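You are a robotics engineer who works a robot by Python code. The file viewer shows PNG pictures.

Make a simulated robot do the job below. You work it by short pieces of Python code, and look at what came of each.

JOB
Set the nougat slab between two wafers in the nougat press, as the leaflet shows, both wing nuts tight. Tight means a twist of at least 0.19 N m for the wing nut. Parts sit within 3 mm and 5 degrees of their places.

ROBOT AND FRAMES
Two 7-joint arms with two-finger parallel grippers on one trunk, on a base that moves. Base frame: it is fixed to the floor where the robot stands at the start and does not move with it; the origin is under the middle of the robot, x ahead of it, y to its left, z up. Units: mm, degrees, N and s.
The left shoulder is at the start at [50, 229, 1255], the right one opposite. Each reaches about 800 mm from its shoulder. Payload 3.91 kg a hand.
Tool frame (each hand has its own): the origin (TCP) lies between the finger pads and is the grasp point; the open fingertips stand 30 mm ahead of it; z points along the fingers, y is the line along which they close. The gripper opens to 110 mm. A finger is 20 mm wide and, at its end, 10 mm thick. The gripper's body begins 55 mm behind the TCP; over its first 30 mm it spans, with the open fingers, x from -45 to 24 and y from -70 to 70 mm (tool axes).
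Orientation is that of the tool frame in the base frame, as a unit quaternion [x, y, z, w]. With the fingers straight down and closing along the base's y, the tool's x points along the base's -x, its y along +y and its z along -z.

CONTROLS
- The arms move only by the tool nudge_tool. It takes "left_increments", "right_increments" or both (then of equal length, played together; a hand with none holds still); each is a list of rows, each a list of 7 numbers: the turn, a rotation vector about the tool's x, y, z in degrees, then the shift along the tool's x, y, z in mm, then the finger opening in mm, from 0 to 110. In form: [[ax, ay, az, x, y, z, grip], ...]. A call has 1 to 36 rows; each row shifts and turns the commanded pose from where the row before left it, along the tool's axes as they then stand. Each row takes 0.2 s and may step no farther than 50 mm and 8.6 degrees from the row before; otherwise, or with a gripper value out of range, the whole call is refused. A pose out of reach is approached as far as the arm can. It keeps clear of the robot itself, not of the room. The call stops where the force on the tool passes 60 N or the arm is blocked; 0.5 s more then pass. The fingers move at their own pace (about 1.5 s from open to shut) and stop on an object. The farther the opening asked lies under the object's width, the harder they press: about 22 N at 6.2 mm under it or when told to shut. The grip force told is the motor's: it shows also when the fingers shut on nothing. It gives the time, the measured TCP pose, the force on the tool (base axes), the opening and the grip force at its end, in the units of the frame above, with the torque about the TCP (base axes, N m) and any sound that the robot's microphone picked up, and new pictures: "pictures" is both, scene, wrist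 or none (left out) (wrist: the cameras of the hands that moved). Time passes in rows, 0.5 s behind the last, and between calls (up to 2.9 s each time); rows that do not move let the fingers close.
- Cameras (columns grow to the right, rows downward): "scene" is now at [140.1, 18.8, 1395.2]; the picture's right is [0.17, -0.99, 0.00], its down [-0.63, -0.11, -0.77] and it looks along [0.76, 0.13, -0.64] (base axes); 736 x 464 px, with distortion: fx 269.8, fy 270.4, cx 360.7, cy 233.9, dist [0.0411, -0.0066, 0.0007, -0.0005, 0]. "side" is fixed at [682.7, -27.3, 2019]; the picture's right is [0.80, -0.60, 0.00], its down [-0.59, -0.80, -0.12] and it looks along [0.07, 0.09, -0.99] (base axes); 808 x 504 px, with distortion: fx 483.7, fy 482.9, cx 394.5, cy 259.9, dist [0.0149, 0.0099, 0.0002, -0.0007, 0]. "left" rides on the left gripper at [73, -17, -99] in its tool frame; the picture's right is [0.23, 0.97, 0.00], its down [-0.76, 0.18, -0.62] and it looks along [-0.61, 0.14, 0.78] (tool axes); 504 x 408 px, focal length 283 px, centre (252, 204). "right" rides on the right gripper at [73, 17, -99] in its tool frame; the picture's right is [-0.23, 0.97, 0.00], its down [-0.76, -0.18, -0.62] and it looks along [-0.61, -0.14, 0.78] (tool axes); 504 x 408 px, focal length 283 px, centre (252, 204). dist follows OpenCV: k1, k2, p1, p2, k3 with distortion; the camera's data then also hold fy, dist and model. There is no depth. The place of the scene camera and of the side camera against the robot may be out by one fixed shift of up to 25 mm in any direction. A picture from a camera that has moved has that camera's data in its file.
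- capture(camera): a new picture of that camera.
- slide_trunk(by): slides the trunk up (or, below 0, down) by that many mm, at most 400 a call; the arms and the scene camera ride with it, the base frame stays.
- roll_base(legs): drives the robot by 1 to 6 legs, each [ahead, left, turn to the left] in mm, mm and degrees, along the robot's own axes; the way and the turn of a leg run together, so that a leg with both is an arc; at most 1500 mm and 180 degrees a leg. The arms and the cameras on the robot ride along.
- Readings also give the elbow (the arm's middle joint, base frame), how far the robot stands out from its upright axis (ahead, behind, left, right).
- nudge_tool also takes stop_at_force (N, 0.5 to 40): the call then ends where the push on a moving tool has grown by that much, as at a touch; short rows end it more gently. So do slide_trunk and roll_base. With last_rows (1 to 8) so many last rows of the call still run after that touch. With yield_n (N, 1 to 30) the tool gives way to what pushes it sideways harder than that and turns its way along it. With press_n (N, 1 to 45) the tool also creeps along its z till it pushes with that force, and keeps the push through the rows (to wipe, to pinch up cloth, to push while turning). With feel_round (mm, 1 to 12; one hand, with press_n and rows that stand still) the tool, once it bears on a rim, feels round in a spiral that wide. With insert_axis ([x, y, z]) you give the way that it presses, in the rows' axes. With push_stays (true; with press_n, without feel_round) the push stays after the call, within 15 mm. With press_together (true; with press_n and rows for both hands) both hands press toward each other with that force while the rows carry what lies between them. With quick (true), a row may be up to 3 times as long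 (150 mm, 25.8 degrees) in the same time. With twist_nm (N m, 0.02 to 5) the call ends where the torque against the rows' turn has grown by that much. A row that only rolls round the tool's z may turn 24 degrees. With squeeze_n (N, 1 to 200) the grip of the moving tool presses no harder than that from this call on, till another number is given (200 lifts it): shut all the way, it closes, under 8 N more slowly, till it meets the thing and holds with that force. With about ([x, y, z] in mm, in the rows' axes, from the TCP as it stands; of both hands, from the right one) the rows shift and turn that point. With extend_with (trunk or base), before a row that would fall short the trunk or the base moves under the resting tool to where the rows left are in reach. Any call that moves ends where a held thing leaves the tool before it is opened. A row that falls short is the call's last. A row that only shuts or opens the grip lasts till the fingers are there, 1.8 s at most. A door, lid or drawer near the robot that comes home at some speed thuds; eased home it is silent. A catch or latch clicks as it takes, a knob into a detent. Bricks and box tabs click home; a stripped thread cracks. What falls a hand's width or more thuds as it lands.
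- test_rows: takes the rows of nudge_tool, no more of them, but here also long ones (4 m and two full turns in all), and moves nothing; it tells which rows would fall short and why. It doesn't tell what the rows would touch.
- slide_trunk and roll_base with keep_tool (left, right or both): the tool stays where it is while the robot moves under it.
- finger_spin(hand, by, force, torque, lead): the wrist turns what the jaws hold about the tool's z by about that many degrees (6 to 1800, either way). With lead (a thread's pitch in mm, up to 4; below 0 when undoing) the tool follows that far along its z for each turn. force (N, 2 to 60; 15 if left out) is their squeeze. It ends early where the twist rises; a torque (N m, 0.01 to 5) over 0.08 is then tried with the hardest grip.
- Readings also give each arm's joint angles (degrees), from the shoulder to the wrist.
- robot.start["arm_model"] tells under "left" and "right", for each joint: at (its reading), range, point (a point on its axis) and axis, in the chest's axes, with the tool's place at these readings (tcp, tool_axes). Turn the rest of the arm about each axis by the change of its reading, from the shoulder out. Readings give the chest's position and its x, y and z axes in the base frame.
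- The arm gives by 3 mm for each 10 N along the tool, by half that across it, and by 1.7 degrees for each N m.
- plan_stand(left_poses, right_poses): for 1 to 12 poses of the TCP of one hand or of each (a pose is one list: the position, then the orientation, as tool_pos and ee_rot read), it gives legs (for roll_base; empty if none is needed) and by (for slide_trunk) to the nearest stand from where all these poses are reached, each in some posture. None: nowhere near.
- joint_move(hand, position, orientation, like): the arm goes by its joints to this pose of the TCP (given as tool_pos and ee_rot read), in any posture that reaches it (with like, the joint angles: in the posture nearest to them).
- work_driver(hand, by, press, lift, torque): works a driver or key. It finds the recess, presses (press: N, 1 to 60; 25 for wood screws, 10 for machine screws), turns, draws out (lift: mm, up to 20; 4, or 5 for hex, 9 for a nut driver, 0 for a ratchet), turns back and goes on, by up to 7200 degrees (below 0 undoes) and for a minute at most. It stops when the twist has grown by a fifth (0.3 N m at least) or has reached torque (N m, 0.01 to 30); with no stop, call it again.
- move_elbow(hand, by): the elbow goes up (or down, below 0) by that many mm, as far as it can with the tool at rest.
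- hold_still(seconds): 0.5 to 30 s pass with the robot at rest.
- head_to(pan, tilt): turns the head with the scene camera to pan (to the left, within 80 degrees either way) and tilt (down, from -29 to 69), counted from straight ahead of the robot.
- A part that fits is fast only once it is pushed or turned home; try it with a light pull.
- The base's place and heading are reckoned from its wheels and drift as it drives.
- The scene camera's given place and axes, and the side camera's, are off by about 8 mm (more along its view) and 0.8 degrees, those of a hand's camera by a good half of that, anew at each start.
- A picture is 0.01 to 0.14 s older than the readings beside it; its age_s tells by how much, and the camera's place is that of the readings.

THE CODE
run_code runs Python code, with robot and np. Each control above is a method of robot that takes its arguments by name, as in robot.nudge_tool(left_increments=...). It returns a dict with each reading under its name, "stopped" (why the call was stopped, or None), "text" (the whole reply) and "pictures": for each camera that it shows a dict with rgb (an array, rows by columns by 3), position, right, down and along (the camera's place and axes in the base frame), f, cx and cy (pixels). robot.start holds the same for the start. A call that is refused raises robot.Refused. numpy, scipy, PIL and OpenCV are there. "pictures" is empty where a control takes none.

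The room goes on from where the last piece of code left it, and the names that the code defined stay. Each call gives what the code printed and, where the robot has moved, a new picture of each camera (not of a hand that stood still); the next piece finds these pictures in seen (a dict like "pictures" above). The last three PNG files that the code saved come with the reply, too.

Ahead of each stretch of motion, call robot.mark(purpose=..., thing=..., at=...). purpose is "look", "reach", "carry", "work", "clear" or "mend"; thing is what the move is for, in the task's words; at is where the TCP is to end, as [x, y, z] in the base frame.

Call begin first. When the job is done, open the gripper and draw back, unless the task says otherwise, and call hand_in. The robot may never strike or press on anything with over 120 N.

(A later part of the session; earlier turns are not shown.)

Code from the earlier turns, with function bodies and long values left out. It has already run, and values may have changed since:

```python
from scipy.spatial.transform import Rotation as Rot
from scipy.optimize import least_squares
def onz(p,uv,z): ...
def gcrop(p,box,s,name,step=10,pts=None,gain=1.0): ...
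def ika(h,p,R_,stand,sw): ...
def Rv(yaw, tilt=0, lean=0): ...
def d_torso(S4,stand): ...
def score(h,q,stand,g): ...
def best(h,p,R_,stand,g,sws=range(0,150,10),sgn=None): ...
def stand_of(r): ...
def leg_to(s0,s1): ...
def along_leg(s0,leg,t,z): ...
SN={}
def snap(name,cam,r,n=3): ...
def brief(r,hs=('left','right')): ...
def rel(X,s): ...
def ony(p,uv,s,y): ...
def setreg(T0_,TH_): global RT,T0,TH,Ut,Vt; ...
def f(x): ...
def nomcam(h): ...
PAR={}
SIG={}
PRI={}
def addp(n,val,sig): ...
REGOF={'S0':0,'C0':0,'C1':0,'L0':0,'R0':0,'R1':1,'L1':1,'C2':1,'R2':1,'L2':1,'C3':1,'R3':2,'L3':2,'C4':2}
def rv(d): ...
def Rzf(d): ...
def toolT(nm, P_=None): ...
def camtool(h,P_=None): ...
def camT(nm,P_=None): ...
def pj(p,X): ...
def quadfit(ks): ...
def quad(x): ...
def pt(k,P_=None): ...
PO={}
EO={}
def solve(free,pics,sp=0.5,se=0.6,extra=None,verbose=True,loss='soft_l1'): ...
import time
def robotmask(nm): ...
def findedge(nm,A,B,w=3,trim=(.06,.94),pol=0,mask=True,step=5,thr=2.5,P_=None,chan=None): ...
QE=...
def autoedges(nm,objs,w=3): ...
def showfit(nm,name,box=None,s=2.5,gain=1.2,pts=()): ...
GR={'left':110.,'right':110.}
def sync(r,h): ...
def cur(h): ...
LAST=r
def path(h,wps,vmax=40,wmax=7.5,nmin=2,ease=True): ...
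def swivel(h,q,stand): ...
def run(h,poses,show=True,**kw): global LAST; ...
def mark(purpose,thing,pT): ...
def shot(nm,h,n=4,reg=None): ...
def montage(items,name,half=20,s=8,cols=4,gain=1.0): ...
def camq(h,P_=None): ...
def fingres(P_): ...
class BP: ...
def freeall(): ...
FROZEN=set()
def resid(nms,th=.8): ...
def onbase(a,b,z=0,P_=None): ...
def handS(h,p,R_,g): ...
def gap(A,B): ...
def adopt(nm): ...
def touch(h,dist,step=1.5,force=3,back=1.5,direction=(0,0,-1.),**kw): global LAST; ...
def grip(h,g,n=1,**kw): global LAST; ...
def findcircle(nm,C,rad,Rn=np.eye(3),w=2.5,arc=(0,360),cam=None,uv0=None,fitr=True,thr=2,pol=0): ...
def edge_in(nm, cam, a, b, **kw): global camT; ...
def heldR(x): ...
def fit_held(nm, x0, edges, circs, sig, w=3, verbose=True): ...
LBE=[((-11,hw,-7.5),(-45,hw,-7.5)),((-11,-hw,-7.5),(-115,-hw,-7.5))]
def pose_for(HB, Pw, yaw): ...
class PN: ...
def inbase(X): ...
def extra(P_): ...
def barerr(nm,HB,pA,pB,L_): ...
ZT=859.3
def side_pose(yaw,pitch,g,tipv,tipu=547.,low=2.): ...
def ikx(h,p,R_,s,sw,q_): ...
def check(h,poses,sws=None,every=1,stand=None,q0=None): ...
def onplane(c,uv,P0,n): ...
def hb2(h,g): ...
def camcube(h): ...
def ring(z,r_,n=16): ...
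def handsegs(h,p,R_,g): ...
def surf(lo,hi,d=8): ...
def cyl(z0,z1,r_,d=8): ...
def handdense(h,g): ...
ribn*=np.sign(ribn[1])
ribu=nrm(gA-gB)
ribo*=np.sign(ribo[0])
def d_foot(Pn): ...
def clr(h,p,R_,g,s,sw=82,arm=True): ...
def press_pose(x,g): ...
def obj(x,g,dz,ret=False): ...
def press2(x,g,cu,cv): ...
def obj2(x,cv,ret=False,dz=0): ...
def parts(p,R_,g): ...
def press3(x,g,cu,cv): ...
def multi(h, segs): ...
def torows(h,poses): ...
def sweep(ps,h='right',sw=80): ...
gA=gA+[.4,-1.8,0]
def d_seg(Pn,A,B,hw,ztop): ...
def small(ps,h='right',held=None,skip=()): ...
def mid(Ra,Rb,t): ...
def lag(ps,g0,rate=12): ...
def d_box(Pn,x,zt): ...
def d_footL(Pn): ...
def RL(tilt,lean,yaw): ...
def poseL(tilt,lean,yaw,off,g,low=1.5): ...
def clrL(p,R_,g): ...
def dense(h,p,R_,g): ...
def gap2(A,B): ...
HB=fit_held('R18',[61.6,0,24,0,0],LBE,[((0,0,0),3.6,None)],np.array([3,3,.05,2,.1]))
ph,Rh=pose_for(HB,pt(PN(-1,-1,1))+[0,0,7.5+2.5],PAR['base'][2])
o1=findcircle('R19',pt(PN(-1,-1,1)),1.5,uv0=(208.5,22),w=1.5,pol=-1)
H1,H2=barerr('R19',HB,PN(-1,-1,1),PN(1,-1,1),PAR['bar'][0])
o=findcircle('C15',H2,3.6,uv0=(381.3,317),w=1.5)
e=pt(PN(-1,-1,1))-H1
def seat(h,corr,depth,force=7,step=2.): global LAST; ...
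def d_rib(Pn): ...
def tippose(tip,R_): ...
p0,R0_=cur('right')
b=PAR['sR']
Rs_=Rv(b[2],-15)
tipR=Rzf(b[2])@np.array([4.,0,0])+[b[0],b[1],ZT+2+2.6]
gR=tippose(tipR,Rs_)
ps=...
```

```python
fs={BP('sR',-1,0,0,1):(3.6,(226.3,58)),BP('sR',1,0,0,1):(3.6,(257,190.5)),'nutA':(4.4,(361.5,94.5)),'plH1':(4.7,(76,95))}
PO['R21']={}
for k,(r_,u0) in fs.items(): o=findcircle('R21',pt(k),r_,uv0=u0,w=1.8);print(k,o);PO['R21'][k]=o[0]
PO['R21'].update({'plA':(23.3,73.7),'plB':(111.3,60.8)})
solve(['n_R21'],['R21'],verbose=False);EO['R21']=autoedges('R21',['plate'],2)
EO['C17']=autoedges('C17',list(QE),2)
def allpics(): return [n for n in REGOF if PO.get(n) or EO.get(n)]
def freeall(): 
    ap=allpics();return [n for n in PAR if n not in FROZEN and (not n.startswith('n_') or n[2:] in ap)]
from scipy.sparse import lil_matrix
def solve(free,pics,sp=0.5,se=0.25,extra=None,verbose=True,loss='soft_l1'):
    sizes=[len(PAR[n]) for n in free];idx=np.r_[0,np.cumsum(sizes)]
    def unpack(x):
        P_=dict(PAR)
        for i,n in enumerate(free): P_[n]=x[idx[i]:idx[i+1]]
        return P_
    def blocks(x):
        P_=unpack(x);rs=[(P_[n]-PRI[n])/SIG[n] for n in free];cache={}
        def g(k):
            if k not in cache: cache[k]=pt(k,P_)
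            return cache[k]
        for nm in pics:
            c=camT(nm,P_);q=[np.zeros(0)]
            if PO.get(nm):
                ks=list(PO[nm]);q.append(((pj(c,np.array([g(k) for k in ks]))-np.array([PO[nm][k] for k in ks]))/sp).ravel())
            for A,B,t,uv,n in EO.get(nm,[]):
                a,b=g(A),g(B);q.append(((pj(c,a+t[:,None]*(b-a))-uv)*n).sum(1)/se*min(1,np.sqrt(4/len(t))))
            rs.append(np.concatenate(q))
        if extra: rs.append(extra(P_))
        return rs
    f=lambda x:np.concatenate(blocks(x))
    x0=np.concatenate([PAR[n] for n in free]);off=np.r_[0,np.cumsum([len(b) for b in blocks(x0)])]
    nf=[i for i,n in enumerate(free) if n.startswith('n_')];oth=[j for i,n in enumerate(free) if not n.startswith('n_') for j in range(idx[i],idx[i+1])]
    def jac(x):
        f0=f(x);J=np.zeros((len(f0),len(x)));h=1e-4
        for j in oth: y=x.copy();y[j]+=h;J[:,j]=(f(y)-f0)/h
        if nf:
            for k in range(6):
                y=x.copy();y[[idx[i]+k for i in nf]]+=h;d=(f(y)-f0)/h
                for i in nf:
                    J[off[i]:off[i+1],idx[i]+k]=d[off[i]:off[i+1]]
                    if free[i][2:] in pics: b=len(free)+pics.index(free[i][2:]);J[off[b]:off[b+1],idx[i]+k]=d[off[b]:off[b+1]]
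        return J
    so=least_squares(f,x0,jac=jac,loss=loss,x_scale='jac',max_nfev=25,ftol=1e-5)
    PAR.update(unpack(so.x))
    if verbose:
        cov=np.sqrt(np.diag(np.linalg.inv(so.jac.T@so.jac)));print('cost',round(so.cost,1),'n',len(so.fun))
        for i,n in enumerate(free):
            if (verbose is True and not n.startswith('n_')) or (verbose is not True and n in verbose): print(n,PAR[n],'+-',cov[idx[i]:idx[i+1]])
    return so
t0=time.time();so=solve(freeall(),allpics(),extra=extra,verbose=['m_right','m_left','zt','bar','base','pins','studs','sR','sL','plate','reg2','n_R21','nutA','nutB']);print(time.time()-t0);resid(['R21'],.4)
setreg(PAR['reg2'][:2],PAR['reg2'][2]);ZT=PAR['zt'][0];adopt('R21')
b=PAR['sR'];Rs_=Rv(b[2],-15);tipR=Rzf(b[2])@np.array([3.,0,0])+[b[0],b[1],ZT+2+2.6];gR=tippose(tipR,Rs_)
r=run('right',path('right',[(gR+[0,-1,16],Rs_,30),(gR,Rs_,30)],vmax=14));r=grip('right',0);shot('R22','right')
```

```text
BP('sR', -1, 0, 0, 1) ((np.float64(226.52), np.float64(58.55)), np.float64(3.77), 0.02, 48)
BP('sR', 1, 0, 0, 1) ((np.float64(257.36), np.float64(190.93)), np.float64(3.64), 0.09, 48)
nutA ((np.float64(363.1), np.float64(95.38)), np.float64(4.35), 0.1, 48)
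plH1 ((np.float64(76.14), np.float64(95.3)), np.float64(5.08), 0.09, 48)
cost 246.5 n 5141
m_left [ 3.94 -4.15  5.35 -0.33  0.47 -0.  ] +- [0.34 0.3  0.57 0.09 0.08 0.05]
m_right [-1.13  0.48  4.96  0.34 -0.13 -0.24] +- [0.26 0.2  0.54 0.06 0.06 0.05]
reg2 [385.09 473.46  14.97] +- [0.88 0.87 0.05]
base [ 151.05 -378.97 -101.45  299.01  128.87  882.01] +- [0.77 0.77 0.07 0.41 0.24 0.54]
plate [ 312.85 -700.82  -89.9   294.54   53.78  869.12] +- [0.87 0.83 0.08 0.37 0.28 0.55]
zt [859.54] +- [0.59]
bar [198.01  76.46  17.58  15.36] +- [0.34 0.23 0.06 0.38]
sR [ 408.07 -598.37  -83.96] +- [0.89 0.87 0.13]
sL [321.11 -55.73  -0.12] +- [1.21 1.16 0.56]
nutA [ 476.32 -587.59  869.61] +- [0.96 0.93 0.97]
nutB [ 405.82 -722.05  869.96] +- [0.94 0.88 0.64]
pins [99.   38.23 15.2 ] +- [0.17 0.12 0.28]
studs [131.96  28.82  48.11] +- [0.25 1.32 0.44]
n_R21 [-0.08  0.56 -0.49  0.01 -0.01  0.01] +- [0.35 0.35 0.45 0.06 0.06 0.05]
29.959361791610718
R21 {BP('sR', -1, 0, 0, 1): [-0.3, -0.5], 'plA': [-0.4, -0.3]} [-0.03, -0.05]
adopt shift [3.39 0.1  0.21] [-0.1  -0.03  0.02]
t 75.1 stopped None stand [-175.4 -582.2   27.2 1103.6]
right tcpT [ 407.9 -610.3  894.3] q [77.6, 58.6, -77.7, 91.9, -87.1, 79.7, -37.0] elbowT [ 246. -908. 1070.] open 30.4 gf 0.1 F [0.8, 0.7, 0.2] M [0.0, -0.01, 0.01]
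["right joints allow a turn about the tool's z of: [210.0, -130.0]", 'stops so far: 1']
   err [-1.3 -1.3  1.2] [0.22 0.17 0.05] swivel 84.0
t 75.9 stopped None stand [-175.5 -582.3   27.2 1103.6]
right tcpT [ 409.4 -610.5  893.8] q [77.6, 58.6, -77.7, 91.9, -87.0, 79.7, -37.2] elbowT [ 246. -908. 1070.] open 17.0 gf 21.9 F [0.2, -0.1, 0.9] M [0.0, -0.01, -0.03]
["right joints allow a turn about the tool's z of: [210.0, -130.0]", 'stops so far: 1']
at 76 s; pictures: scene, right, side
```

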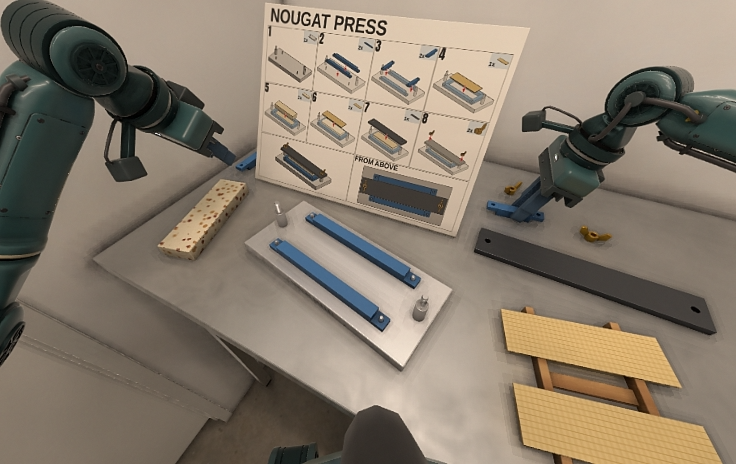

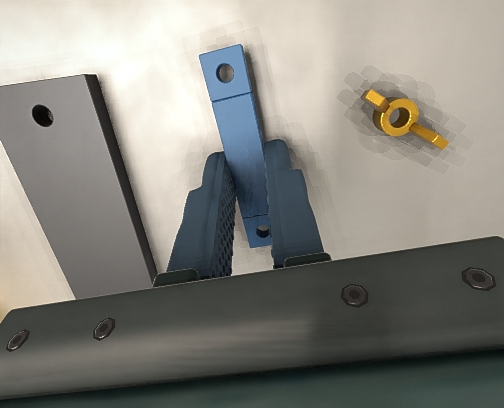

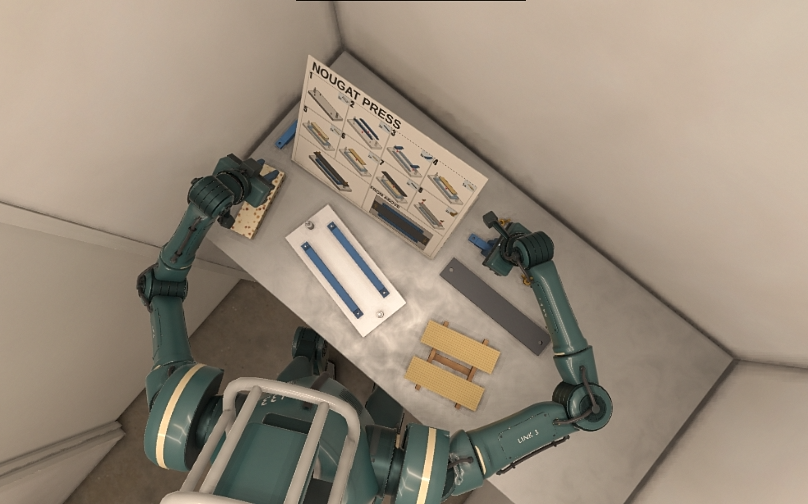

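```python
PO['R22']={'nutA':findcircle('R22',PAR['nutA'],4.4,uv0=(398,117))[0],'plH1':findcircle('R22',PAR['plH1'],5,uv0=(43,115.5))[0]};solve(['n_R22'],['R22'],verbose=False);EO['R22']=autoedges('R22',['plate'],2);solve(['n_R22'],['R22'],verbose=False);resid(['R22'],.3)
adopt('R22');p0,R0_=cur('right');print(R0_.T@(pt(BP('sR',-1,0,0,1))-p0))
def held0(p,R_,Pw,yaw):
    w=np.degrees(Rot.from_matrix(R_.T@Rv(yaw)).as_rotvec());return np.r_[R_.T@(Pw-p),w[2],w[1],w[0]]
x0=held0(p0,R0_,pt(BP('sR',-1,0,0,1)),PAR['sR'][2]);print(x0)
SS=PAR['bar'][1];hw=8.79
SBE=[((8,hw,0),(-24,hw,0)),((8,-hw,0),(-26,-hw,0))]
HS=fit_held('R22',x0,SBE,[((0,0,0),3.65,(225,72)),((-SS,0,0),3.65,(263.5,232))],np.array([1.5,2,.5,1.5,.3,.3]))
ySR=PAR['base'][2]+90
ph,Rh=pose_for(HS,pt(PN(1,-1,0))+[0,0,32+15.3],ySR);print(ph)
heldS=HS[:3]+surf((-SS-9,-9,0),(9,9,15.3))@heldR(HS).T
ps=path('right',[(p0+[0,-2,25],R0_),(p0+[-50,-20,75],mid(R0_,Rh,.12)),((235,-570,995),mid(R0_,Rh,.6)),(ph+[12,-6,38],Rh),(ph,Rh)],vmax=38)
check('right',ps,sws=[80,90]);small(ps,held=heldS,skip=['sR']);sweep(ps,sw=85);s=stand_of(LAST)
print('torso',[int(d_torso(dense('right',p,R_,18),s)) for p,R_,g in ps[-4:]]);print(robot.test_rows(right_increments=torows('right',ps+[(ph-[0,0,32],Rh,0)]))['text'])
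```

```text
R22 {} [0.0, 0.0]
adopt shift [-0.9  -1.56  0.27] [0.23 0.17 0.1 ]
[43.81  1.19 31.11]
[ 43.81   1.19  31.11   0.08 -15.25  -0.16]
held [ 43.42  -0.14  31.18   0.04 -15.25  -0.17] +- [0.11 0.06 0.29 0.11 0.24 0.3 ] cost 3.6 [18, 20] [(np.float64(3.75), 0.01, 48), (np.float64(3.58), 0.13, 47)]
[ 143.06 -478.12  947.97]
 sw 80 rows 14 margin (18, 6) D 452 qend [ 82.  32. -76. 117. -79.  93. -55.] {'fing.table': (15, 0), 'body.leaf': (30, 0)}
 sw 90 rows 14 margin (25, 4) D 452 qend [ 92.  33. -87. 117. -74.  85. -57.] {'fing.table': (15, 0), 'body.leaf': (30, 0)}
small {'held.leaf': (55, 2), 'studR': (12, 13)}
{'rib': (112, 0), 'wall': (103, 0), 'card': (29, 0), 'table': (93, 0), 'ftab': (15, 0), 'reach': (150, 0), 'forearm': (143, 0), 'elbowtab': (149, 0)}
torso [162, 150, 145, 142]
every row is in reach
at 76 s; pictures: scene, side
```

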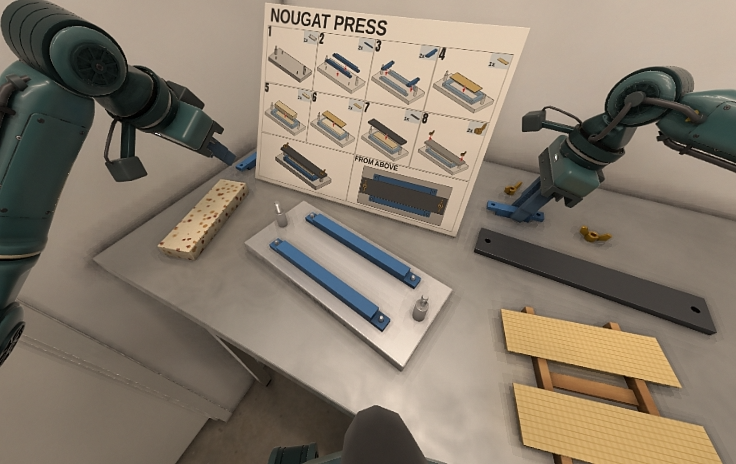

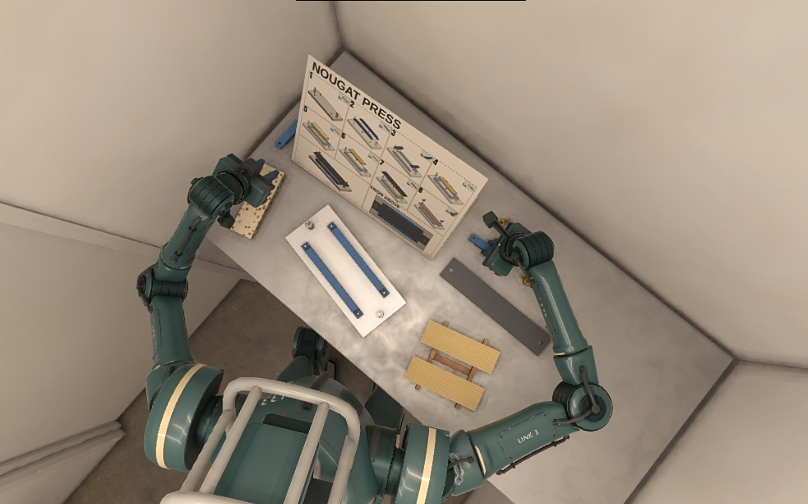

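```python
ps=path('right',[(p0+[0,-2,25],R0_),(p0+[-50,-20,75],mid(R0_,Rh,.12)),((235,-560,998),mid(R0_,Rh,.6)),(ph+[12,2,40],Rh),(ph,Rh)],vmax=38)
small([(p,R_,18) for p,R_,g in ps],held=heldS,skip=['sR'])
mark('carry','short frame bar',ph-[0,0,32])
r=run('right',ps);shot('R23','right');shot('C18','scene')
showfit('R23','a.png',pts=[PN(1,-1,1),PN(1,1,1),PN(1,0,2),PN(1,0,1),'NR','FR'],gain=1)
```

```text
small {'held.leaf': (55, 2), 'studR': (3, 13)}
t 79.1 stopped None stand [-175.4 -582.6   27.2 1102. ]
right tcpT [ 143.  -478.3  946.5] q [83.7, 31.6, -77.8, 117.2, -78.1, 92.0, -55.0] elbowT [ 284. -769. 1076.] open 17.0 gf 21.8 F [-0.3, 0.2, -0.2] M [0.0, 0.03, 0.0]
["right joints allow a turn about the tool's z of: [230.0, -110.0]", 'stops so far: 1']
   err [-0.1 -0.2 -1.5] [-0.1  -0.05 -0.19] swivel 81.0
at 79 s; pictures: scene, right, side, a.png
```

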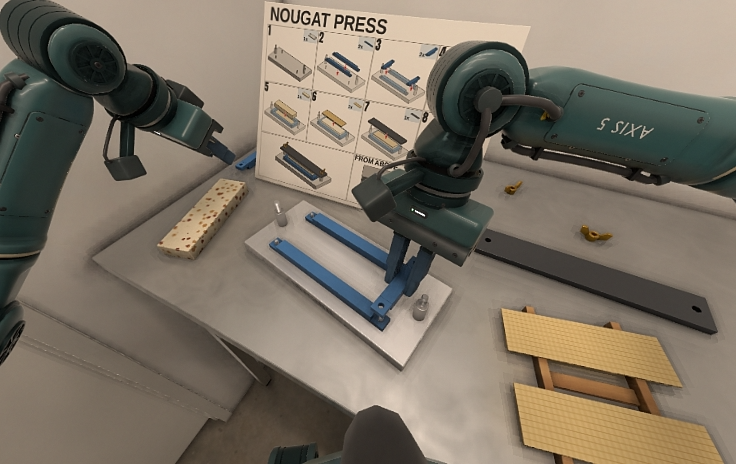

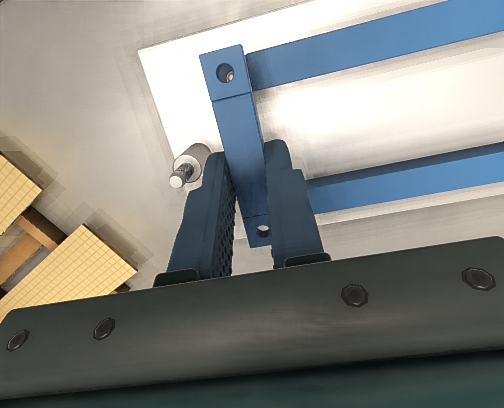

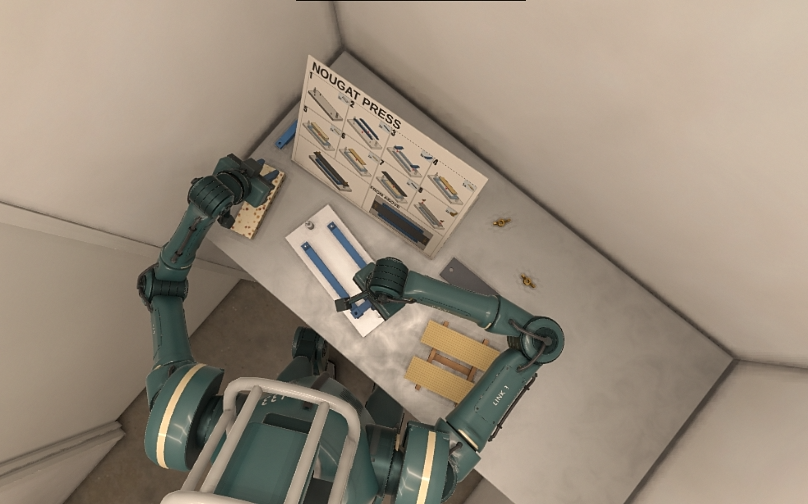

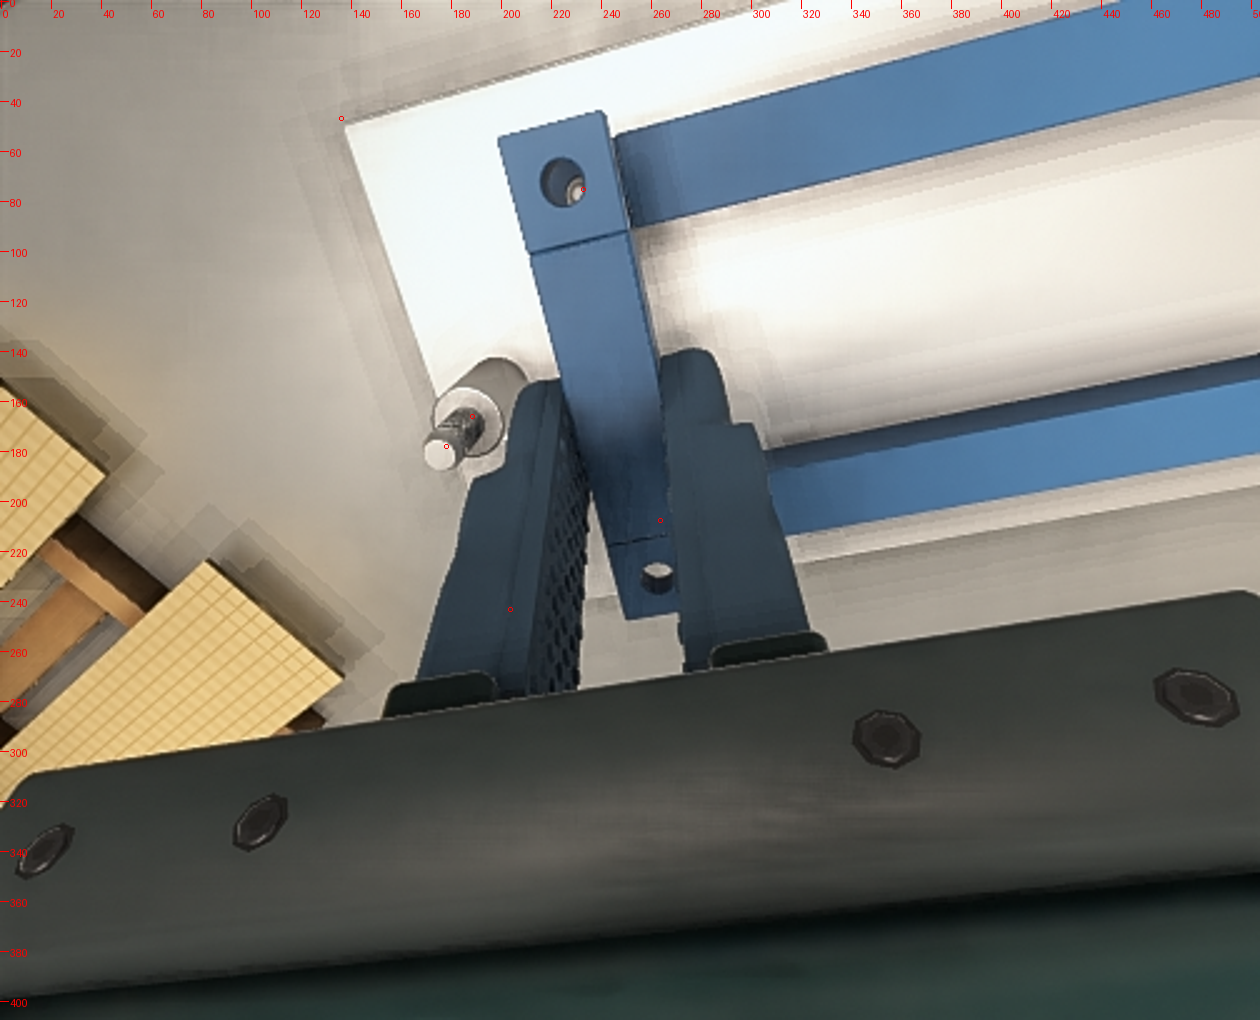

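```python
addp('b2p',[*onbase(0,-38.23)[:2],PAR['base'][2]],[.4,.4,.15]);addp('b1p',[*onbase(0,38.23)[:2],PAR['base'][2]],[.4,.4,.15])
o1=findcircle('R23',pt(PN(1,0,2)),3,uv0=(175.3,181),w=1.5,pol=-1);o2=findcircle('R23',pt(PN(1,0,1)),9,uv0=(186.7,168),w=1.5,pol=-1);o3=findcircle('R23',pt(PN(1,-1,1)),1.5,uv0=(230.7,75.3),w=1.2,pol=-1);print(o1,o2,o3)
PO['R23']={PN(1,0,2):o1[0],PN(1,0,1):o2[0],PN(1,-1,1):o3[0]}
solve(['n_R23'],['R23'],verbose=False)
def baredges(nm,n,w=2,trim=(.03,.97),mask=False,sides=(-1,1)):
    return [e for e in[findedge(nm,BP(n,-1,1,b_,1,'base'),BP(n,1,-1,b_,1,'base'),w,mask=mask,trim=trim) for b_ in sides] if e]
EO['R23']=autoedges('R23',['base','wF','wN'],3)+baredges('R23','b2p',3,(.03,.93),sides=(1,))+baredges('R23','b1p',3,(.03,.8),sides=(1,))
EO['C18']=autoedges('C18',['plate','wF','wN'],2)
so=solve(['n_R23','n_C18','studs','b1p','b2p','wF','wN','base','n_R3','n_R8','n_R9','n_R18','n_R19'],allpics(),sp=.3,extra=extra,verbose=['studs','n_R23','base','wF','wN']);resid(['R23'],.2)
HS2=fit_held('R23',HS,SBE,[((0,0,0),3.65,None),((-SS,0,0),3.65,None)],np.array([1.5,2,.2,1.5,.2,.2]))
H1,H2=barerr('R23',HS2,PN(1,-1,1),PN(1,1,1),SS)
montage([('R23',(226,73)),('R23',(183,170))],'a.png',half=22,s=13,cols=2)
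```

```text
((np.float64(175.38), np.float64(181.48)), np.float64(2.99), 0.09, 48) ((np.float64(186.3), np.float64(168.58)), np.float64(9.33), 0.29, 24) ((np.float64(229.33), np.float64(75.88)), np.float64(1.55), 0.11, 40)
cost 392.4 n 5277
n_R23 [-1.31  0.74  0.75  0.13  0.03  0.08] +- [0.15 0.24 0.22 0.08 0.07 0.03]
studs [132.23  29.6   48.8 ] +- [0.14 0.7  0.24]
wF [ 186.24 -696.22  -74.62  177.1    55.06  876.24] +- [0.09 0.07 0.03 0.09 0.06 0.13]
wN [  99.37 -719.94  -74.62  177.01   55.01  876.49] +- [0.06 0.08 0.03 0.08 0.05 0.13]
base [ 151.08 -378.85 -101.44  298.65  128.75  882.02] +- [0.08 0.07 0.02 0.14 0.13 0.09]
R23 {PN(1, 0, 2): [1.4, -0.7], PN(1, 0, 1): [1.1, 0.3], PN(1, -1, 1): [2.9, 2.4]} [0.17, 0.34, 0.04, -0.12, -0.03, -0.02, 0.17, -0.01, 0.02]
held [ 43.6    0.24  30.65   0.25 -15.05  -0.06] +- [0.18 0.11 0.43 0.12 0.3  0.24] cost 31.3 [14, 20] [(np.float64(3.79), 0.01, 48), (np.float64(3.65), 0.11, 47)]
near hole - pin [-1.35 -2.09 31.65] far hole - pin [-0.98 -2.1  31.41]
at 79 s; pictures: a.png
```

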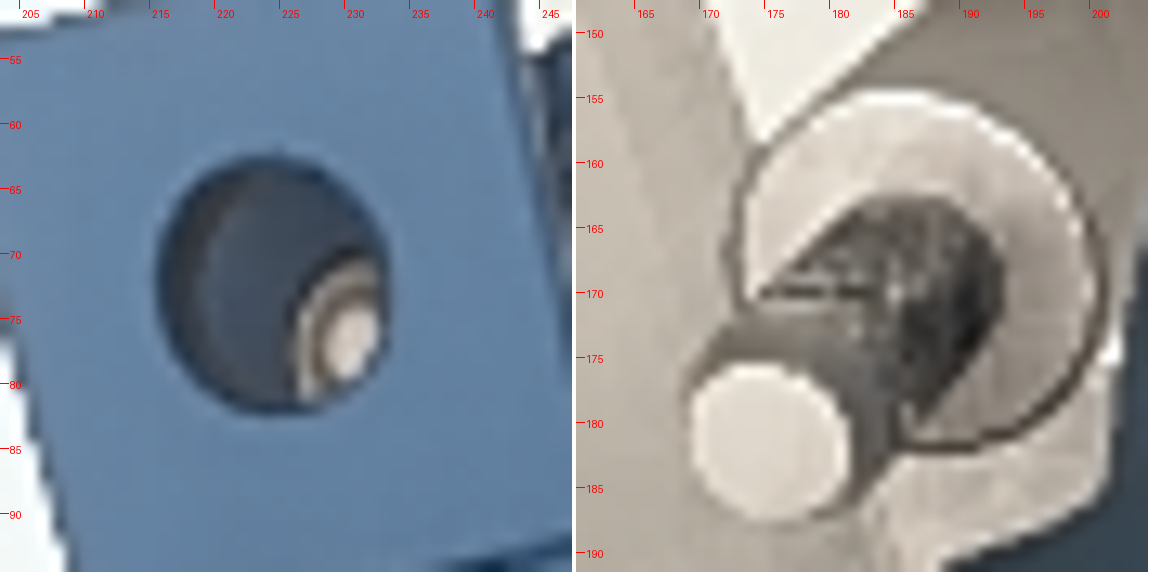

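```python
import inspect
from PIL import Image
im=SN['R23']['rgb']
Image.fromarray(np.clip(im,0,255).astype(np.uint8)).resize((1260,1020),Image.LANCZOS).save('r23.png')
p=robot.capture(camera='side')
print(type(p),p.keys() if hasattr(p,'keys') else '')
```

```text
<class 'dict'> dict_keys(['stopped', 'text', 'taken', 'pictures'])
at 79 s; pictures: r23.png
```

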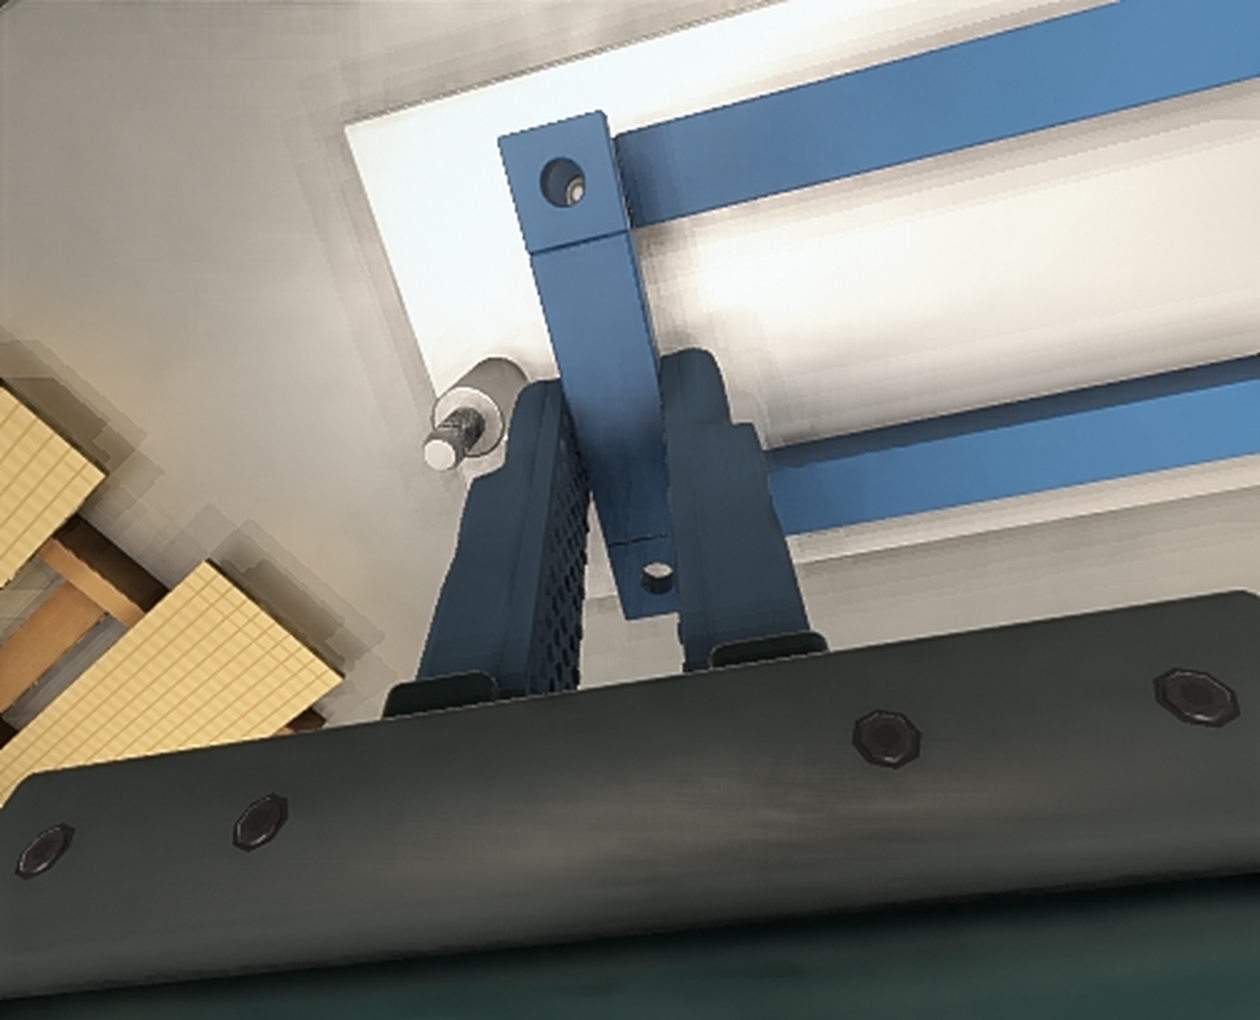

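```python
del PO['R23'][PN(1,-1,1)]
so=solve(['n_R23'],['R23'],verbose=['n_R23']);resid(['R23'],0.1)
print(pj(camT('R23'),pt(PN(1,-1,1))),pj(camT('R23'),pt(PN(1,-1,2))), PAR['base'], [k for k in PAR if not k.startswith('n_')])
for H in (HS,HS2): barerr('R23',H,PN(1,-1,1),PN(1,1,1),2*38.2)
print(pt(PN(1,-1,0)),pt(PN(1,-1,1)),pt(PN(1,-1,2)),pt(PN(1,1,1)),pt(PN(1,0,1)),pt(PN(1,0,2)))
print(toolT('R23')[0],cur('right')[0])
gcrop(SN['R23'],(205,55,245,95),20,'a.png',step=5,pts=[pj(camT('R23'),pt(PN(1,-1,1)))[0]])
```

```text
cost 16.1 n 179
n_R23 [-1.32  0.58  0.73  0.17  0.03  0.09] +- [0.07 0.14 0.12 0.05 0.05 0.02]
R23 {PN(1, 0, 2): [1.7, -0.6], PN(1, 0, 1): [1.3, 0.3]} [0.16, 0.19, 0.03, -0.16, -0.04, -0.02, 0.13, -0.06, 0.02]
[[232.43  78.23]] [[228.61  78.42]] [ 151.08 -378.85 -101.44  298.65  128.75  882.02] ['m_left', 'm_right', 'm_scene', 'sh_scene', 'm_side', 'reg0', 'reg1', 'reg2', 'pp', 'base', 'plate', 'noug', 'wF', 'wN', 'leafBL', 'leafBR', 'leafTL', 'leafTR', 'plH1', 'plH2', 'tipw', 'zt', 'bar', 'b1', 'sR', 'sL', 'nutA', 'nutB', 'b1n', 'pins', 'studs', 'b2', 'b2n', 'b1p', 'b2p']
near hole - pin [-0.81 -2.07 31.06] far hole - pin [-0.7  -2.14 31.1 ]
near hole - pin [-1.2  -2.11 31.62] far hole - pin [-0.84 -2.19 31.4 ]
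[  93.96 -468.3   882.02] [  93.96 -468.3   897.23] [  93.96 -468.3   912.43] [ 168.91 -483.48  897.23] [ 124.84 -508.45  911.63] [ 124.84 -508.45  930.82]
[ 141.2  -476.89  946.98] [ 143.06 -478.12  947.97]
at 79 s; pictures: a.png
```

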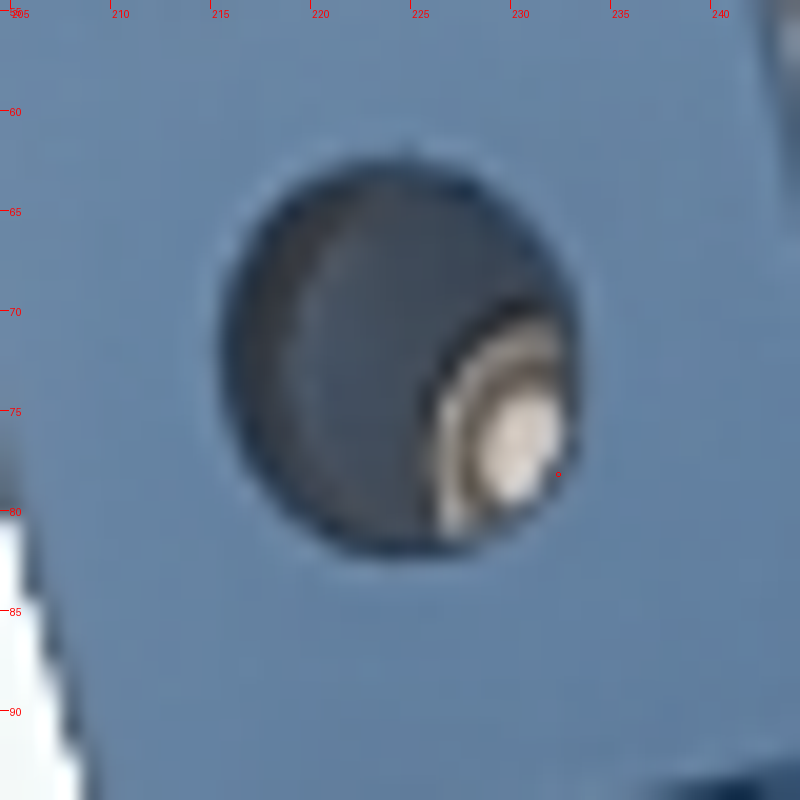

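```python
PO['R23'][PN(1,-1,1)]=(231.1,76.9)
so=solve(['n_R23'],['R23'],verbose=['n_R23']);resid(['R23'],0.1)
HSm=(HS+HS2)/2
for H in (HS,HS2,HSm): barerr('R23',H,PN(1,-1,1),PN(1,1,1),2*38.2)
# direct: ray through the observed pin tip at pin height
c=camT('R23');X=onz(c,(231.1,76.9),pt(PN(1,-1,1))[2]);print('pin by ray - model',inbase(X)-inbase(pt(PN(1,-1,1))))
X=onz(c,PO['R23'][PN(1,0,2)],pt(PN(1,0,2))[2]);print('stud by ray - model',inbase(X)-inbase(pt(PN(1,0,2))))
print(inbase(pt(PN(1,-1,1))),inbase(pt(PN(1,1,1))),inbase(pt(PN(1,0,2))),PAR['pins'],PAR['studs'])
```

```text
cost 19.7 n 181
n_R23 [-1.32  0.62  0.74  0.16  0.03  0.09] +- [0.07 0.14 0.12 0.05 0.06 0.02]
R23 {PN(1, 0, 2): [1.6, -0.7], PN(1, 0, 1): [1.2, 0.3], PN(1, -1, 1): [1.3, 1.3]} [0.17, 0.23, 0.03, -0.15, -0.04, -0.02, 0.15, -0.04, 0.03]
near hole - pin [-0.85 -2.07 31.07] far hole - pin [-0.74 -2.14 31.1 ]
near hole - pin [-1.23 -2.1  31.63] far hole - pin [-0.87 -2.18 31.4 ]
near hole - pin [-1.04 -2.08 31.35] far hole - pin [-0.8  -2.15 31.25]
pin by ray - model [ 0.49 -0.75  0.  ]
stud by ray - model [0.89 0.15 0.  ]
[ 99.   -38.23  15.2 ] [99.   38.23 15.2 ] [132.23   0.    48.8 ] [99.   38.23 15.2 ] [132.23  29.6   48.8 ]
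at 79 s; pictures: none, as the robot has not moved
```

```python
adopt('R23')
tgt=onbase(99.5,-38.6,10+15.3)
pS,RS=pose_for(HSm,tgt,ySR)
print(pS,cur('right')[0],np.degrees(Rot.from_matrix(RS@cur('right')[1].T).as_rotvec()))
p0=cur('right')[0]
ps=[(np.r_[pS[:2]*.7+p0[:2]*.3,p0[2]-6],RS,0),(np.r_[pS[:2],p0[2]-15],RS,0),(pS,RS,0)]
mark('carry','short bar',pS-[0,0,10])
r=run('right',ps)
shot('R24','right')
gcrop(SN['R24'],(130,20,350,270),4.5,'a.png',step=20,pts=[pj(camT('R24'),pt(PN(1,-1,1)))[0]])
```

```text
adopt shift [-1.84  1.26 -0.99] [ 0.08 -0.04 -0.07]
[ 142.6  -478.55  925.79] [ 141.22 -476.85  946.98] [-0.04 -0.07  0.17]
t 80.1 stopped None stand [-175.4 -582.6   27.2 1102. ]
right tcpT [ 144.7 -478.9  925.9] q [81.5, 32.3, -79.3, 117.5, -80.8, 90.6, -56.5] elbowT [ 283. -771. 1066.] open 17.0 gf 22.0 F [0.3, 0.2, -0.1] M [0.04, 0.04, -0.03]
["right joints allow a turn about the tool's z of: [230.0, -110.0]", 'stops so far: 1']
   err [ 2.1 -0.4  0.1] [-0.09 -0.07  0.28] swivel 81.0
at 80 s; pictures: scene, right, side, a.png
```

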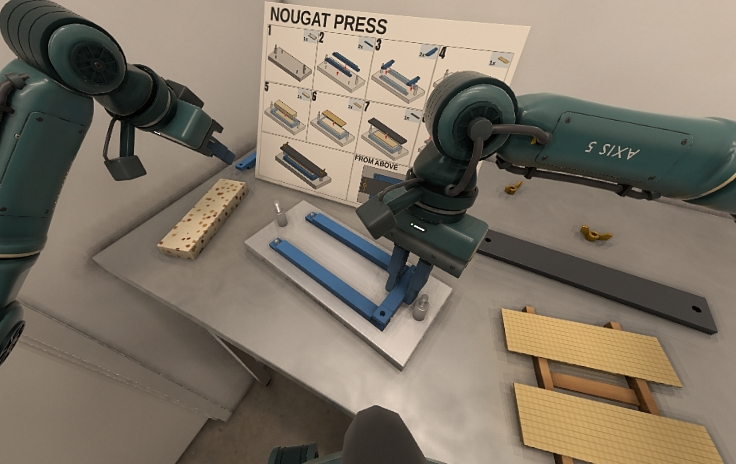

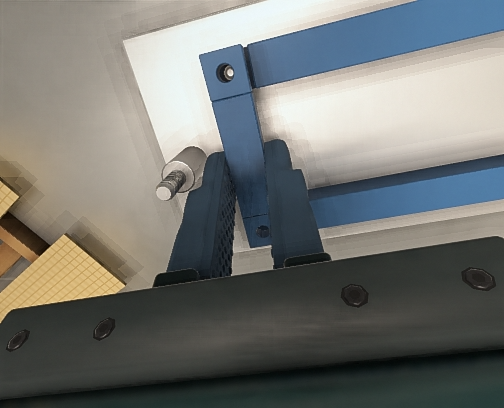

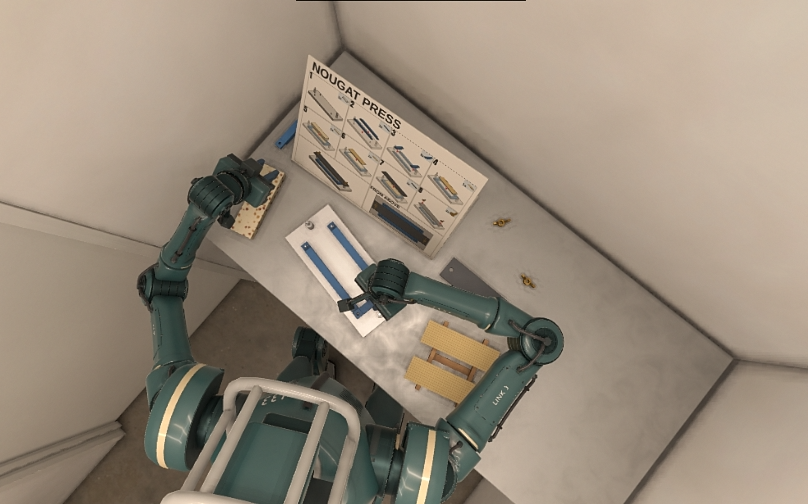

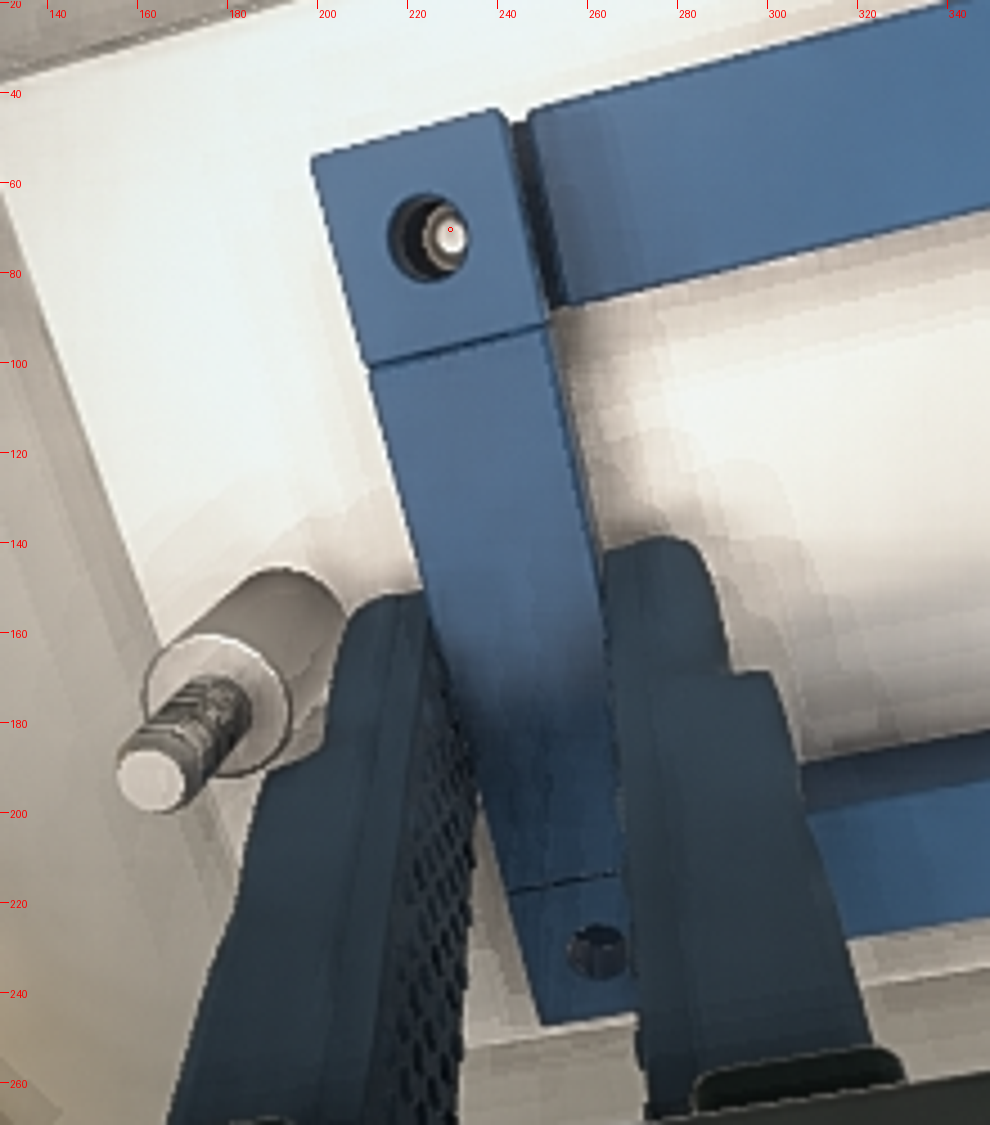

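```python
nm='R24'
o=findcircle(nm,pt(PN(1,-1,1)),1.5,uv0=(229.3,71.7),w=1.5);print(o)
o2=findcircle(nm,pt(PN(1,0,2)),3.3,uv0=(162.7,192.8),w=2);print(o2)
PO[nm]={PN(1,-1,1):o[0],PN(1,0,2):o2[0]}
EO[nm]=autoedges(nm,['base'],4)+baredges(nm,'b1p',3,mask=True)+baredges(nm,'b2p',3,mask=True)
so=solve(['n_'+nm],[nm],verbose=['n_'+nm]);resid([nm],.1)
barerr(nm,HSm,PN(1,-1,1),PN(1,1,1),76.46)
c=camT(nm);X=onz(c,o[0],pt(PN(1,-1,1))[2]);print('pin by ray',inbase(X));X=onz(c,o2[0],pt(PN(1,0,2))[2]);print('stud by ray',inbase(X))
p_,R_=toolT(nm);H1=p_+R_@HSm[:3];print('hole px',pj(c,H1),findcircle(nm,H1,3.6,uv0=(224,72.3)))
H2=p_+R_@(HSm[:3]+heldR(HSm)@[-76.46,0,0]);print('far hole px',pj(c,H2),findcircle(nm,H2,3.6,uv0=(262,231)))
showfit(nm,'a.png')
```

```text
((np.float64(229.77), np.float64(72.17)), np.float64(1.37), 0.09, 48)
((np.float64(163.09), np.float64(192.99)), np.float64(2.97), 0.11, 48)
cost 39.7 n 127
n_R24 [-0.97 -0.42  1.1  -0.06  0.03 -0.06] +- [0.07 0.18 0.16 0.08 0.06 0.05]
R24 {PN(1, -1, 1): [1.4, 0.7], PN(1, 0, 2): [2.2, -0.7]} [0.27, 0.08, 0.1, 0.07, -1.23, 0.29]
near hole - pin [ 1.35 -0.3  10.66] far hole - pin [ 1.04 -0.31 10.7 ]
pin by ray [ 99.53 -38.66  15.2 ]
stud by ray [133.23   0.12  48.8 ]
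hole px [[224.59  72.68]] ((np.float64(224.51), np.float64(72.67)), np.float64(3.78), 0.1, 45)
far hole px [[262.49 231.24]] ((np.float64(262.36), np.float64(231.4)), np.float64(3.66), 0.19, 47)
at 80 s; pictures: a.png
```

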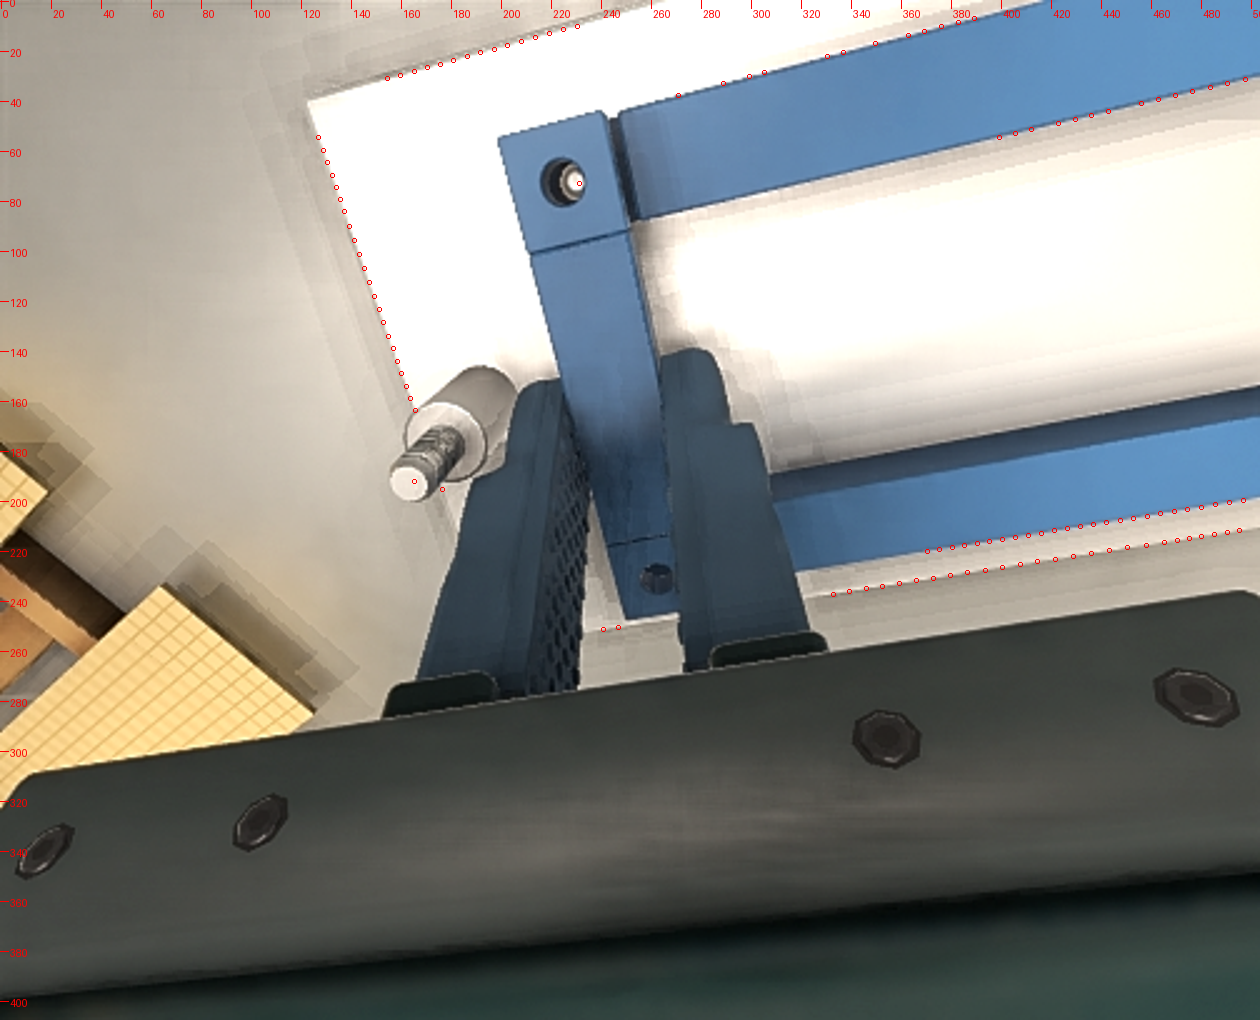

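```python
corr=Rzf(PAR['base'][2])@np.array([-.7,0,0])
r=seat('right',corr,12.5,force=7)
shot('R25','right')
gcrop(SN['R25'],(130,20,350,270),4.5,'a.png',step=20)
```

```text
t 81.5 stopped stopped in row 4 (right hand): the force on the tool changed by as much as was asked; the commanded pose now lies on the row's line, as far along as the tool got stand [-175.3 -582.5   27.2 1102. ]
right tcpT [ 145.  -477.2  924.8] q [81.3, 32.2, -79.4, 117.2, -81.0, 90.6, -56.7] elbowT [ 284. -773. 1061.] open 17.0 gf 22.1 F [0.5, 0.4, -0.1] M [0.02, -0.01, -0.04]
["right joints allow a turn about the tool's z of: [230.0, -110.0]", 'stops so far: 1', "stopped in row 4 (right hand): the force on the tool changed by as much as was asked; the commanded pose now lies on the row's line, as far along as the tool got"]
   err [ 2.3  0.6 11.5] [-0.11 -0.07  0.17] swivel 81.0
at 81 s; pictures: scene, side, a.png
```

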